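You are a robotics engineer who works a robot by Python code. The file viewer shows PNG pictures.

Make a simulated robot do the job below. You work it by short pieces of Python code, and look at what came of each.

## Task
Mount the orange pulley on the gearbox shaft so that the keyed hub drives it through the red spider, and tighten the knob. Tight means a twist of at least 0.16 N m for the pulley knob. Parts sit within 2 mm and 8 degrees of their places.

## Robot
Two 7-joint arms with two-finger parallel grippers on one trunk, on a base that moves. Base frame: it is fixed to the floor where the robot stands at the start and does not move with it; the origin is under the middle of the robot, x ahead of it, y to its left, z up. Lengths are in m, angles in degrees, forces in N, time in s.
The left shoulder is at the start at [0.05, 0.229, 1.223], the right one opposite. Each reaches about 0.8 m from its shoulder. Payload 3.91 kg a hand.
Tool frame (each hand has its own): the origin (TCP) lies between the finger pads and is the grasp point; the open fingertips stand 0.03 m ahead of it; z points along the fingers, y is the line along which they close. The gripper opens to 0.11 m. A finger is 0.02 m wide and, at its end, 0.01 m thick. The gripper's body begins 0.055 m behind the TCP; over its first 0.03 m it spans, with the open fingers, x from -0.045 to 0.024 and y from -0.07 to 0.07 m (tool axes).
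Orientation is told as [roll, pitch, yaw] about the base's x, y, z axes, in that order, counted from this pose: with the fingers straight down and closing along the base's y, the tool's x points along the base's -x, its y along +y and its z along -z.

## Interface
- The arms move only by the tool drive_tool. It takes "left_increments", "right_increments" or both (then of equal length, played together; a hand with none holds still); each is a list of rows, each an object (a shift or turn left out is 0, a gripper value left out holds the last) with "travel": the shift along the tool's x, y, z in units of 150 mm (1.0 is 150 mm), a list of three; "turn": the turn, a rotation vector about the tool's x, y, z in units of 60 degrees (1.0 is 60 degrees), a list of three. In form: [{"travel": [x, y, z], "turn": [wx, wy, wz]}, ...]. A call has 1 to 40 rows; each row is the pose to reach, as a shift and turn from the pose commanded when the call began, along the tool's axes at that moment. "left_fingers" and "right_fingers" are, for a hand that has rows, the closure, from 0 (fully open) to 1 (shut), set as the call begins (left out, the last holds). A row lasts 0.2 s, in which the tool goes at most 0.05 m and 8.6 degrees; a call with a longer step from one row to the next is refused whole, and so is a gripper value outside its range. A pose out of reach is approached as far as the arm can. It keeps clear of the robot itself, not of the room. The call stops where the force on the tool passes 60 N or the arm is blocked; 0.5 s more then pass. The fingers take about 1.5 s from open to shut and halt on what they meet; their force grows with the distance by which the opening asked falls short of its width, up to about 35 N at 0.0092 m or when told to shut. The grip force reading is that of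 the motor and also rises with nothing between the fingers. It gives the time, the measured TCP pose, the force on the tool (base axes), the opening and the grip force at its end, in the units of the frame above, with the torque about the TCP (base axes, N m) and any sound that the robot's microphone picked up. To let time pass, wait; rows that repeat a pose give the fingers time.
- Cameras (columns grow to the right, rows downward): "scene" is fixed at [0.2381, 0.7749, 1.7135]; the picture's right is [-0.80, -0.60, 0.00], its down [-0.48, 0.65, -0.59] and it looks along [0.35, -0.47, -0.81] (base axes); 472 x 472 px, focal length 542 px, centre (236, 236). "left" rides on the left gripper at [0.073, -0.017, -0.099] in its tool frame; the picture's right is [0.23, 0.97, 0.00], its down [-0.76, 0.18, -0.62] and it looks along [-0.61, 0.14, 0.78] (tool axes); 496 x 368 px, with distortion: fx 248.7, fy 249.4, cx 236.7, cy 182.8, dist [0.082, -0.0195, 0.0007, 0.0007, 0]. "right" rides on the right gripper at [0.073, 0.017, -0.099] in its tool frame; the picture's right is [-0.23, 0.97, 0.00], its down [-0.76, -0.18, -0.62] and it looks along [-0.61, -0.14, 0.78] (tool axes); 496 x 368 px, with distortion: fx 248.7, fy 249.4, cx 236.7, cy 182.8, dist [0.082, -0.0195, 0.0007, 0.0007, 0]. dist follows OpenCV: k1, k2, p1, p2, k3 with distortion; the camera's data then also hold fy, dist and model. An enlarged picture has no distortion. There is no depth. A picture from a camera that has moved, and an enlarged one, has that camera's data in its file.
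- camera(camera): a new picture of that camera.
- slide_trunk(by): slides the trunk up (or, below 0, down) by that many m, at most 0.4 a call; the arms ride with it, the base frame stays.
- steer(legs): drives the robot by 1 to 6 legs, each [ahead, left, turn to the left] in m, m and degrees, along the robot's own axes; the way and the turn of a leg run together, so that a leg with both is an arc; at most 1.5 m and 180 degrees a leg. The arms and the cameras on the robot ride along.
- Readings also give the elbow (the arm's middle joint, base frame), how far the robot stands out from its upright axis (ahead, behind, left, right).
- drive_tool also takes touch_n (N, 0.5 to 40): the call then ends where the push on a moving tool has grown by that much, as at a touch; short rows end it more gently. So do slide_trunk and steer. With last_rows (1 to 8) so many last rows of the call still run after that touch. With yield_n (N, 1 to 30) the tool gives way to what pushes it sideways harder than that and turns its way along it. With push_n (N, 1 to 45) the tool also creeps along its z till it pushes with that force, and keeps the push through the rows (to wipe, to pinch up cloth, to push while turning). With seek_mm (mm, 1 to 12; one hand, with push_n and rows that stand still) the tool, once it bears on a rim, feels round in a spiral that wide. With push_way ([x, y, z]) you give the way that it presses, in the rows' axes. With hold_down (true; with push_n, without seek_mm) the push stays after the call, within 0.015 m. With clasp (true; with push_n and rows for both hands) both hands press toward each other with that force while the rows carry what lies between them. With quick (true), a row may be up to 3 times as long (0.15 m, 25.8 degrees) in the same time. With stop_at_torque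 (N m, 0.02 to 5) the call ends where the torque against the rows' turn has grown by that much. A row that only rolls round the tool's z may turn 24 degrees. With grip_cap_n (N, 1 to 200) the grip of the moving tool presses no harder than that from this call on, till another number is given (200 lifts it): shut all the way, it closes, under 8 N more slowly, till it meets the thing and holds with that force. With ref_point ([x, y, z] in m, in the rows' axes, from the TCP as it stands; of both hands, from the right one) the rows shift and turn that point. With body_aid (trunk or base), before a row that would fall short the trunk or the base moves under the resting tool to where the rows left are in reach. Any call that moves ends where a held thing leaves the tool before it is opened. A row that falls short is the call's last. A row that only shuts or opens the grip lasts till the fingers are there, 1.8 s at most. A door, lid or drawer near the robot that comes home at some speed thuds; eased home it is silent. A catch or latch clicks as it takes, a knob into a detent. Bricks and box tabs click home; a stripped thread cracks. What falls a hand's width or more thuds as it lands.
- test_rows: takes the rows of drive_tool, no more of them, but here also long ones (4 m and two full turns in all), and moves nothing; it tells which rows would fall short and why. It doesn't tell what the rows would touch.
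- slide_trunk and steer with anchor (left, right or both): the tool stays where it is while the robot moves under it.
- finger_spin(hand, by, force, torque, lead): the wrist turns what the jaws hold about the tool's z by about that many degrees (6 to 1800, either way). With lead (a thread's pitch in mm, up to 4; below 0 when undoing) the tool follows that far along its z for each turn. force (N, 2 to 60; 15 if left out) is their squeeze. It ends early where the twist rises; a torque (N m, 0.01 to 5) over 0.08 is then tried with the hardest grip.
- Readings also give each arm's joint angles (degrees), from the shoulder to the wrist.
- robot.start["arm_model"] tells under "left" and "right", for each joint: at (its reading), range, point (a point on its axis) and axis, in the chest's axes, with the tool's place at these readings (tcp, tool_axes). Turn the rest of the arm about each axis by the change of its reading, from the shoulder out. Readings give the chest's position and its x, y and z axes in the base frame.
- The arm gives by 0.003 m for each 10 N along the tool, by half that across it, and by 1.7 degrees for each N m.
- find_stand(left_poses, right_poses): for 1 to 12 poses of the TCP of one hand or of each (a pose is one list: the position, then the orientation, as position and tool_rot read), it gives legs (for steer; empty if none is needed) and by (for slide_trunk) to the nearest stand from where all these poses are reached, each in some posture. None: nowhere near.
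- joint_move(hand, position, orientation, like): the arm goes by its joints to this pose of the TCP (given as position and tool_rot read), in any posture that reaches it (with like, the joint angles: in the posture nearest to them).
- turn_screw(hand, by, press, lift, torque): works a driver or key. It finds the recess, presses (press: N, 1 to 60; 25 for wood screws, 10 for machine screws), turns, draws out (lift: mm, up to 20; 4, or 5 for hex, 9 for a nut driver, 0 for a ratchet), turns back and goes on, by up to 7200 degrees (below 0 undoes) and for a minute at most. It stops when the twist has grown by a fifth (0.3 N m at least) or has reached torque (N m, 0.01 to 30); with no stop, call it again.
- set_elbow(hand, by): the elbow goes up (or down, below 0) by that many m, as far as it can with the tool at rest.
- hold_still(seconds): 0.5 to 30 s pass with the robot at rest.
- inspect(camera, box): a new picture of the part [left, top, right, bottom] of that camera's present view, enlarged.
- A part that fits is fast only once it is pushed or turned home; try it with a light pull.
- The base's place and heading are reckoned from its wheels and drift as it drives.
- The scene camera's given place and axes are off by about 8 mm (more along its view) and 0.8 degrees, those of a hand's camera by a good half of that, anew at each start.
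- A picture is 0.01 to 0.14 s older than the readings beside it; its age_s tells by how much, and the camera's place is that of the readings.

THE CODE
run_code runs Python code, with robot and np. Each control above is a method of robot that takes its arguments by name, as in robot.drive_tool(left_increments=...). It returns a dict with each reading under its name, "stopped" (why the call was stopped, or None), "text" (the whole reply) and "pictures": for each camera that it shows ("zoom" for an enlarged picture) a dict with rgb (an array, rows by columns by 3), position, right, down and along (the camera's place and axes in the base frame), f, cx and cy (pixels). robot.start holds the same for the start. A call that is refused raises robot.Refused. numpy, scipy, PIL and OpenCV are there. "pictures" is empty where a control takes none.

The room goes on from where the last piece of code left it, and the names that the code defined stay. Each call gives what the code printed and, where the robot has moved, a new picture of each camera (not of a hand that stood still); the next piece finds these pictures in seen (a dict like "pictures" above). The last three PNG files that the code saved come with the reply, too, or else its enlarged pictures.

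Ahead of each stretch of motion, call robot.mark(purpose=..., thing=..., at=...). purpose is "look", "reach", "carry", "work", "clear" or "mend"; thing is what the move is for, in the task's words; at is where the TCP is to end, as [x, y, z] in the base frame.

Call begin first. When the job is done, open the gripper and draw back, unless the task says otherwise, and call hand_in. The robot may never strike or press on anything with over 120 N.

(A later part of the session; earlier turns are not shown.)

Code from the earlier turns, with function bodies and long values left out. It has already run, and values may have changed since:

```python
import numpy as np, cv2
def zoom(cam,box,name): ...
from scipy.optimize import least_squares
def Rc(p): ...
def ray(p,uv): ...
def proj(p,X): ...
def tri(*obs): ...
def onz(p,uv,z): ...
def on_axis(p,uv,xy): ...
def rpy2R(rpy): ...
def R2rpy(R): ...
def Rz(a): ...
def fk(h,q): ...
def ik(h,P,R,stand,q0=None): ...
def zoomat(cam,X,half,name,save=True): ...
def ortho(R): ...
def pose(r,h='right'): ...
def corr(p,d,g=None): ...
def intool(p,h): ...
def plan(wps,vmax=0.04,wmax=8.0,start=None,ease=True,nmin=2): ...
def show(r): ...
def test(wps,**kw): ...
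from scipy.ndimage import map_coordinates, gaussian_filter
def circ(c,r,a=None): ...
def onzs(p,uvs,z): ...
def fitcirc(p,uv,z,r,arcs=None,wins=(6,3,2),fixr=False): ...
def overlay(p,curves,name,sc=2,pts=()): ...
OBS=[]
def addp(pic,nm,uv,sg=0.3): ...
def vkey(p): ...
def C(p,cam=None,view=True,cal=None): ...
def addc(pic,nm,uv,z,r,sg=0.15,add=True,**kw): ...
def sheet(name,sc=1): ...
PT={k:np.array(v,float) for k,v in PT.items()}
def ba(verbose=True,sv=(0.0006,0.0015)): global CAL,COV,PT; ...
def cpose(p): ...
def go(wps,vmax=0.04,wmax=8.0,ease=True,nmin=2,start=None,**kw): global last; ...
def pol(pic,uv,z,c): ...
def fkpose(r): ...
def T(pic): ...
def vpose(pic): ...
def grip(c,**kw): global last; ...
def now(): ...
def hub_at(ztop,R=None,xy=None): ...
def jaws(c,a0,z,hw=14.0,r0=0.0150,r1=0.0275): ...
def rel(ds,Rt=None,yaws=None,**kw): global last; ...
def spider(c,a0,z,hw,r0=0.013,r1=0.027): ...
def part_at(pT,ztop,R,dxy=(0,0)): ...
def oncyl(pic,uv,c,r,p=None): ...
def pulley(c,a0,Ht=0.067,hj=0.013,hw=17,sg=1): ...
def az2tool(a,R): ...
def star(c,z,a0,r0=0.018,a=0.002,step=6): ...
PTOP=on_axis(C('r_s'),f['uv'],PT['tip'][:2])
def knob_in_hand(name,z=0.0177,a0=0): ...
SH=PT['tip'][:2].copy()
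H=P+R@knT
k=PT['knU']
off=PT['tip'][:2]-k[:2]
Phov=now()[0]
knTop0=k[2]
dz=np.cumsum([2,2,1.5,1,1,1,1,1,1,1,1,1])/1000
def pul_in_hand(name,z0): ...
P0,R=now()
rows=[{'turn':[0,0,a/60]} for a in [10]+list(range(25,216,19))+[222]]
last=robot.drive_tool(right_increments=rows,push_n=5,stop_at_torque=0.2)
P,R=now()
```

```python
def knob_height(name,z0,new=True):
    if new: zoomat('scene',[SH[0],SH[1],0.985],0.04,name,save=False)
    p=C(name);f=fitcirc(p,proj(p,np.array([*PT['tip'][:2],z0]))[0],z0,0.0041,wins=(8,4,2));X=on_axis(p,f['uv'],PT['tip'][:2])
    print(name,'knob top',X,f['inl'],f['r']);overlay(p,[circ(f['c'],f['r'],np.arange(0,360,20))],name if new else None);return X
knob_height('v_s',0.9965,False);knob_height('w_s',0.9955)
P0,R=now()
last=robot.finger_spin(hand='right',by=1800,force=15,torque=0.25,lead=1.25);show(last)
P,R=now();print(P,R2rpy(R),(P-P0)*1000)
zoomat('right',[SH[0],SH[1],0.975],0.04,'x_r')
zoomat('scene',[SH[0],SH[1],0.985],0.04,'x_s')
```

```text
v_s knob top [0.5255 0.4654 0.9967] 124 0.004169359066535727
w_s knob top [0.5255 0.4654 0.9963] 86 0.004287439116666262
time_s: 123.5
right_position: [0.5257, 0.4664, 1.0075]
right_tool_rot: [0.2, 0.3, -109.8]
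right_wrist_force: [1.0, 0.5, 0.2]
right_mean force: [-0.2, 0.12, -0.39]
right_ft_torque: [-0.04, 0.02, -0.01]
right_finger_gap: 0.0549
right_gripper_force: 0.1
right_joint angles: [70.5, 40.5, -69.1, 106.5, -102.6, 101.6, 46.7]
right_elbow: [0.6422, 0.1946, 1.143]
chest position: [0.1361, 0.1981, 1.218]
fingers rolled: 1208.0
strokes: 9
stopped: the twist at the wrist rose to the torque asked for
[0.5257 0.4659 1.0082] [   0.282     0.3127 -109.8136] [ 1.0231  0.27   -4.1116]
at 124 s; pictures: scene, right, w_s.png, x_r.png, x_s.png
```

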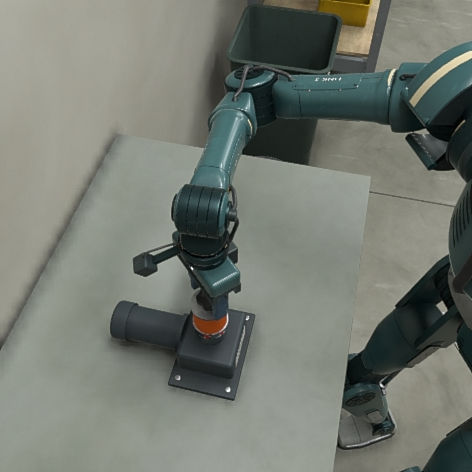

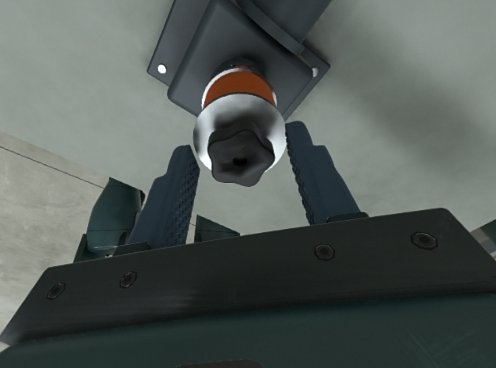

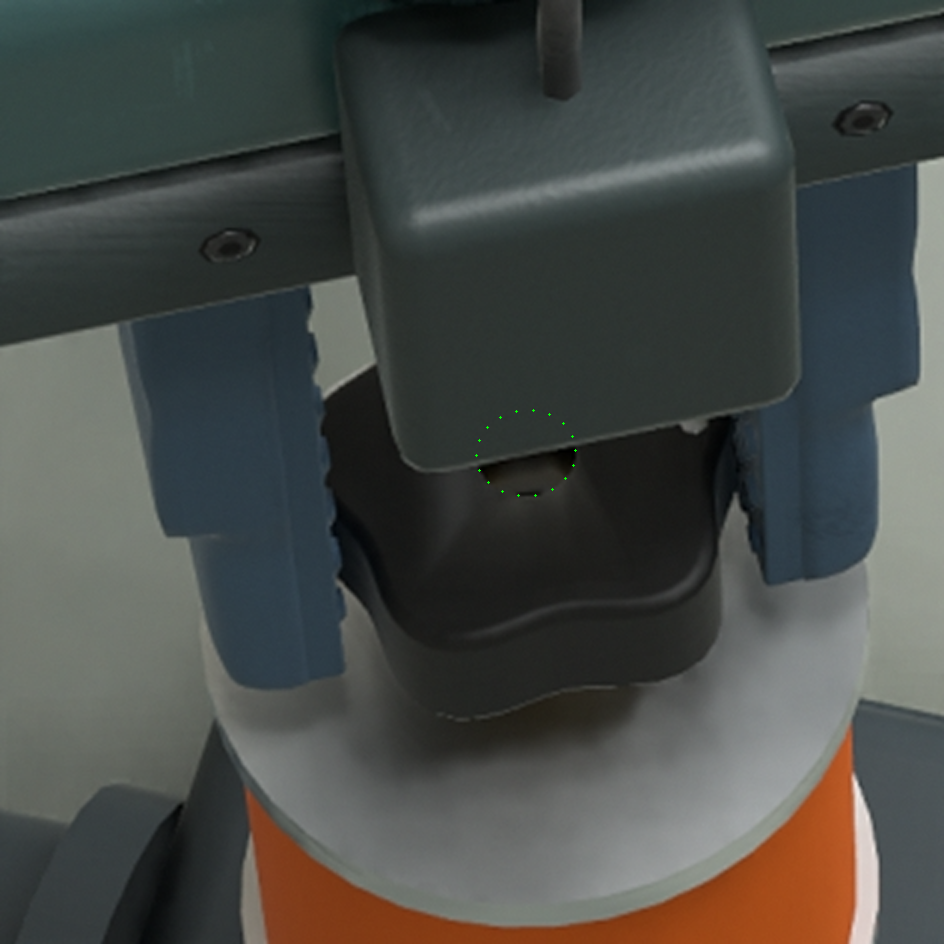

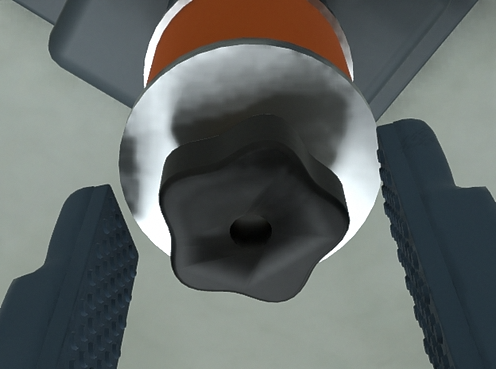

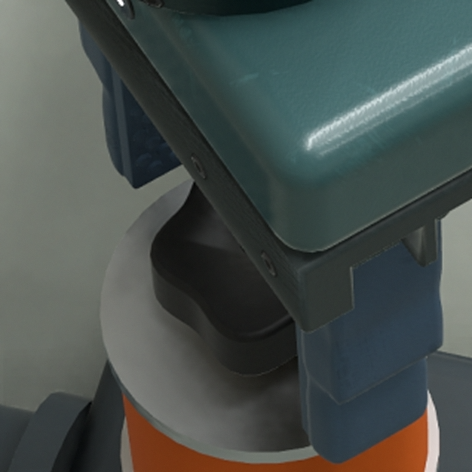

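```python
def fitstar(p,c,z,a0,arc,wins=(8,4,2),free='z'):
    img=gaussian_filter(p['rgb'].astype(float).mean(2),0.8);t=np.radians(np.arange(arc[0],arc[1],1.5));c=np.array(c[:2],float)
    def pts(t,c,z,a0):
        r=0.0181+0.0019*np.cos(5*(t-np.radians(a0)));return np.stack([c[0]+r*np.cos(t),c[1]+r*np.sin(t),0*t+z],1)
    for win in wins:
        U=proj(p,pts(t,c,z,a0));Tt=proj(p,pts(t+0.005,c,z,a0))-U;Tt/=np.linalg.norm(Tt,axis=1)[:,None];N=np.stack([Tt[:,1],-Tt[:,0]],1)
        s=np.arange(-win-.5,win+.51,0.25);Q=U[:,None]+s[None,:,None]*N[:,None];pr=map_coordinates(img,[Q[...,1]-.5,Q[...,0]-.5],order=1)
        g=np.abs(pr[:,4:]-pr[:,:-4]);E=U+s[2:-2][g.argmax(1)][:,None]*N
        so=least_squares(lambda v:((proj(p,pts(t,c,v[0],v[1]))-E)*N).sum(1),[z,a0],x_scale=[1e-3,1],loss='cauchy',f_scale=0.7);z,a0=so.x
    return z,a0,int((np.abs(so.fun)<1).sum()),len(t),float(g.max(1).mean())
def beststar(name,z,arc):
    res=[fitstar(C(name),PT['tip'],z,a,arc) for a in range(0,72,9)];b=max(res,key=lambda r:r[2]*r[4]);print(name,'star bottom',round(b[0],4),'lobe',round(b[1]%72,1),b[2:]);return b
b0=beststar('v_s',0.9847,(125,200));b1=beststar('w_s',0.984,(95,190));b2=beststar('x_s',0.980,(65,140))
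overlay(C('x_s'),[star(PT['tip'],b2[0],b2[1],0.0181,0.0019),star(PT['tip'],b2[0]+0.011,b2[1],0.0181,0.0019),circ(PT['pulS'][:3],0.02955)],'ov1')
f=fitcirc(C('x_s'),proj(C('x_s'),PTOP)[0],PTOP[2],0.02957,arcs=[(10,140)],fixr=True,wins=(3,2));print('pulley top now',on_axis(C('x_s'),f['uv'],PT['tip'][:2]))
# knob height on the table: boss bottom ring in the earlier low view
zoomat('right',[SH[0],SH[1]+0.02,0.905],0.03,'x_jaws')
zoomat('scene',[SH[0]-0.01,SH[1]+0.01,0.91],0.04,'x_sj')
```

```text
v_s star bottom 0.9842 lobe 37.1 (44, 50, 17.570794089631605)
w_s star bottom 0.9833 lobe 32.9 (58, 64, 8.805873332578015)
x_s star bottom 0.979 lobe 45.0 (36, 50, 5.1559157938388855)
pulley top now [0.5258 0.4658 0.9699]
at 124 s; pictures: ov1.png, x_jaws.png, x_sj.png
```

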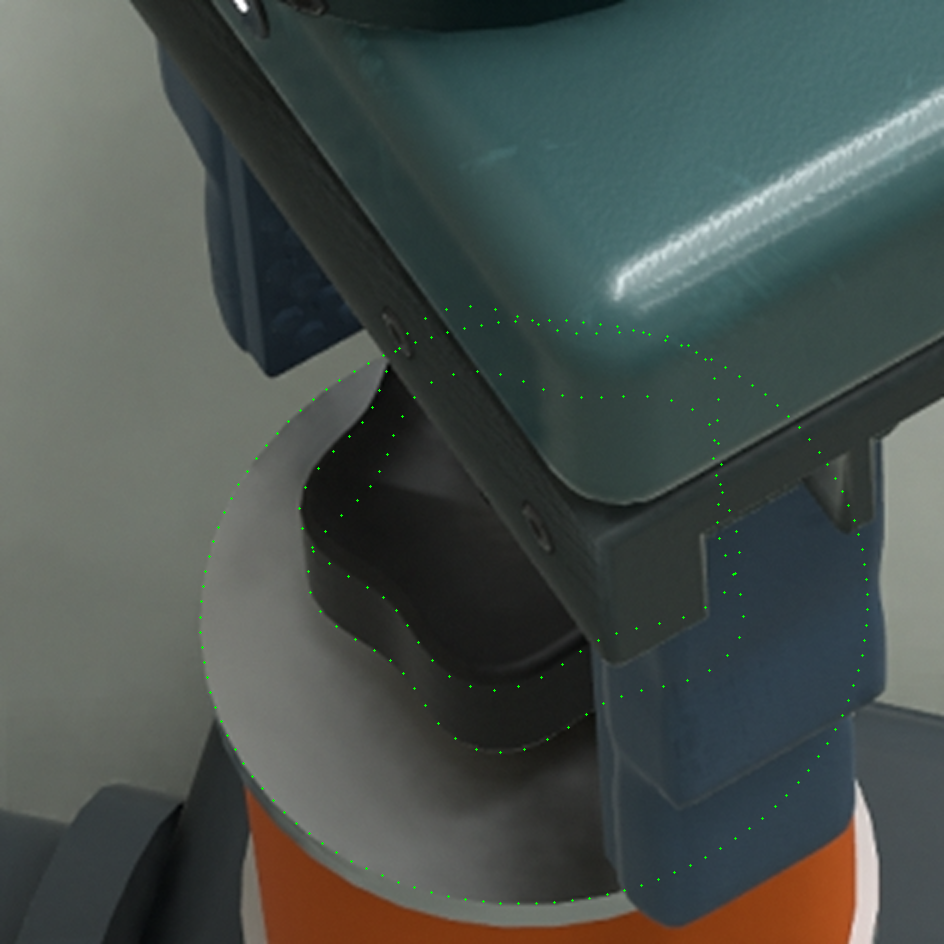

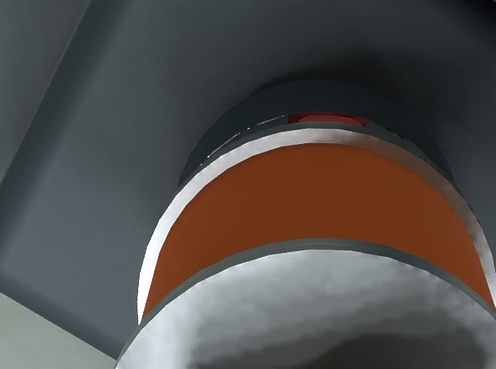

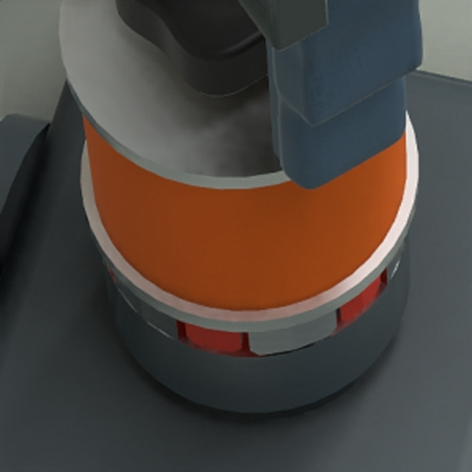

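```python
P,R=now()
robot.mark(purpose='clear',thing='pulley knob',at=[0.51,0.39,1.12])
go([(P+[0,0,0.045],R),(np.array([0.51,0.39,1.12]),R)],vmax=0.03,right_fingers=0.0)
knob_height('y_k',0.9915)
b3=beststar('y_k',0.979,(70,195))
f=fitcirc(C('y_k'),proj(C('y_k'),PTOP)[0],PTOP[2],0.02957,arcs=[(0,260)],fixr=True,wins=(3,2));print('pulley top',on_axis(C('y_k'),f['uv'],PT['tip'][:2]),'boss',PT['boss'][:3])
zoomat('scene',[SH[0],SH[1],0.93],0.075,'y_s')
```

```text
6 rows
time_s: 125.2
right_position: [0.5085, 0.3905, 1.1219]
right_tool_rot: [0.4, 0.4, -109.8]
right_wrist_force: [-0.1, 0.0, 0.6]
right_ft_torque: [0.0, 0.01, 0.03]
right_finger_gap: 0.1098
right_gripper_force: 0.1
right_joint angles: [93.2, 52.4, -75.1, 121.3, -79.7, 103.8, 55.1]
right_elbow: [0.6579, 0.1413, 1.2351]
right joints allow a turn about the tool's z of: [120.0, -220.0]
chest position: [0.1352, 0.199, 1.2196]
cam tcp [0.509  0.3901 1.1212] [   0.3654    0.4612 -109.8374] err [-1.0137  0.1174  1.1859]
y_k knob top [0.5255 0.4654 0.9917] 129 0.0041550867992404495
y_k star bottom 0.9791 lobe 45.2 (55, 84, 9.746858497423034)
pulley top [0.5258 0.4657 0.9698] boss [0.5255 0.4654 0.8768]
at 125 s; pictures: scene, right, y_k.png, y_s.png
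```

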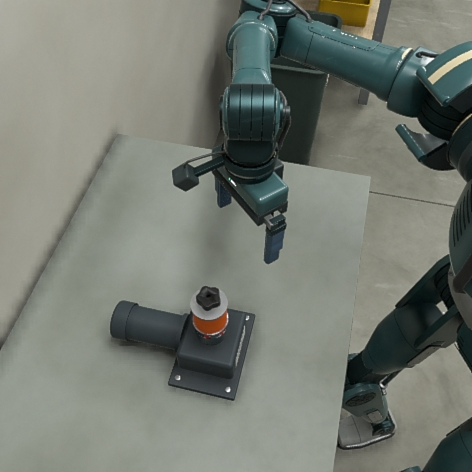

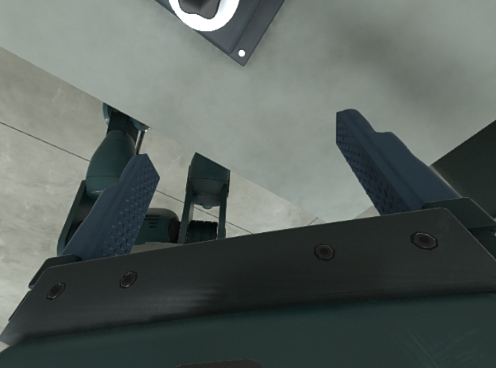

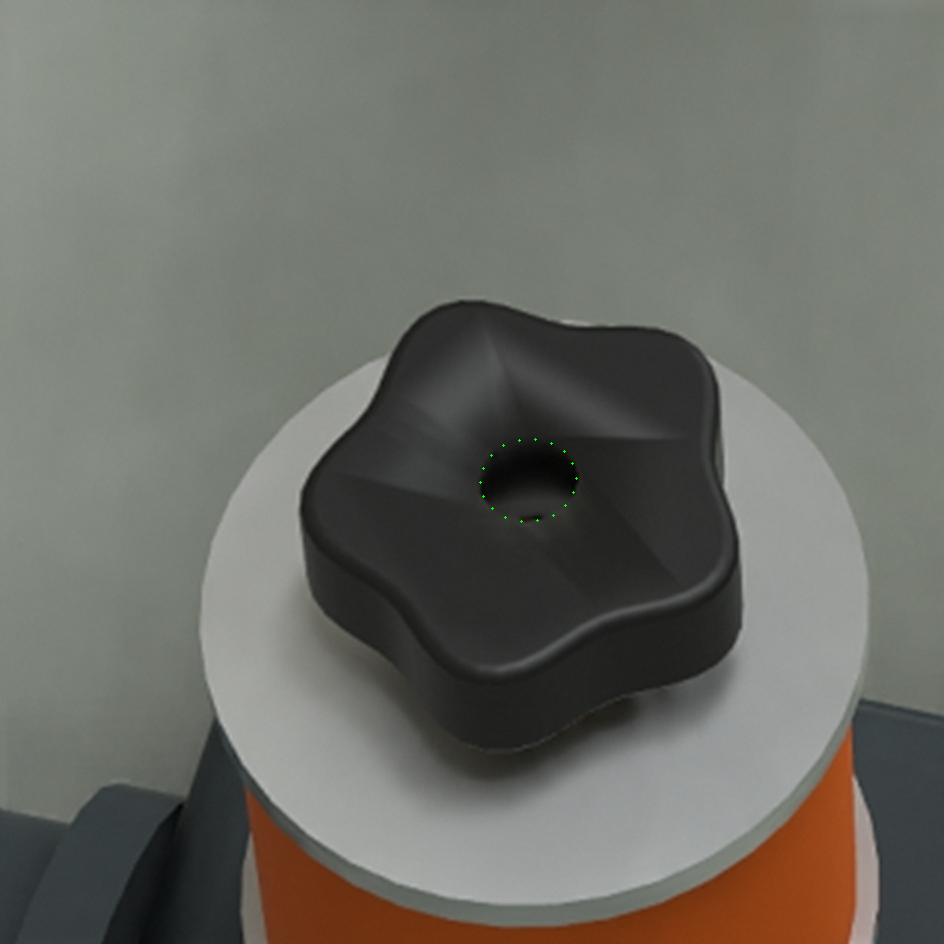

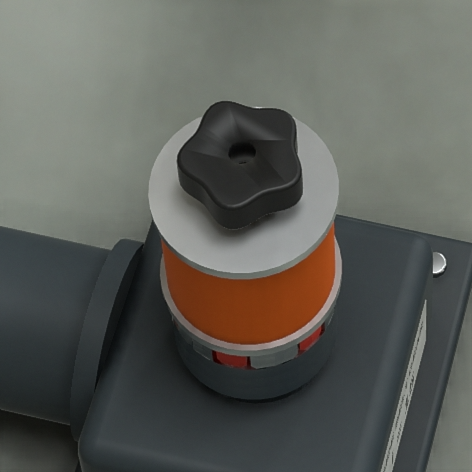

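Request:
hand_in()

```text
Handed in.
```

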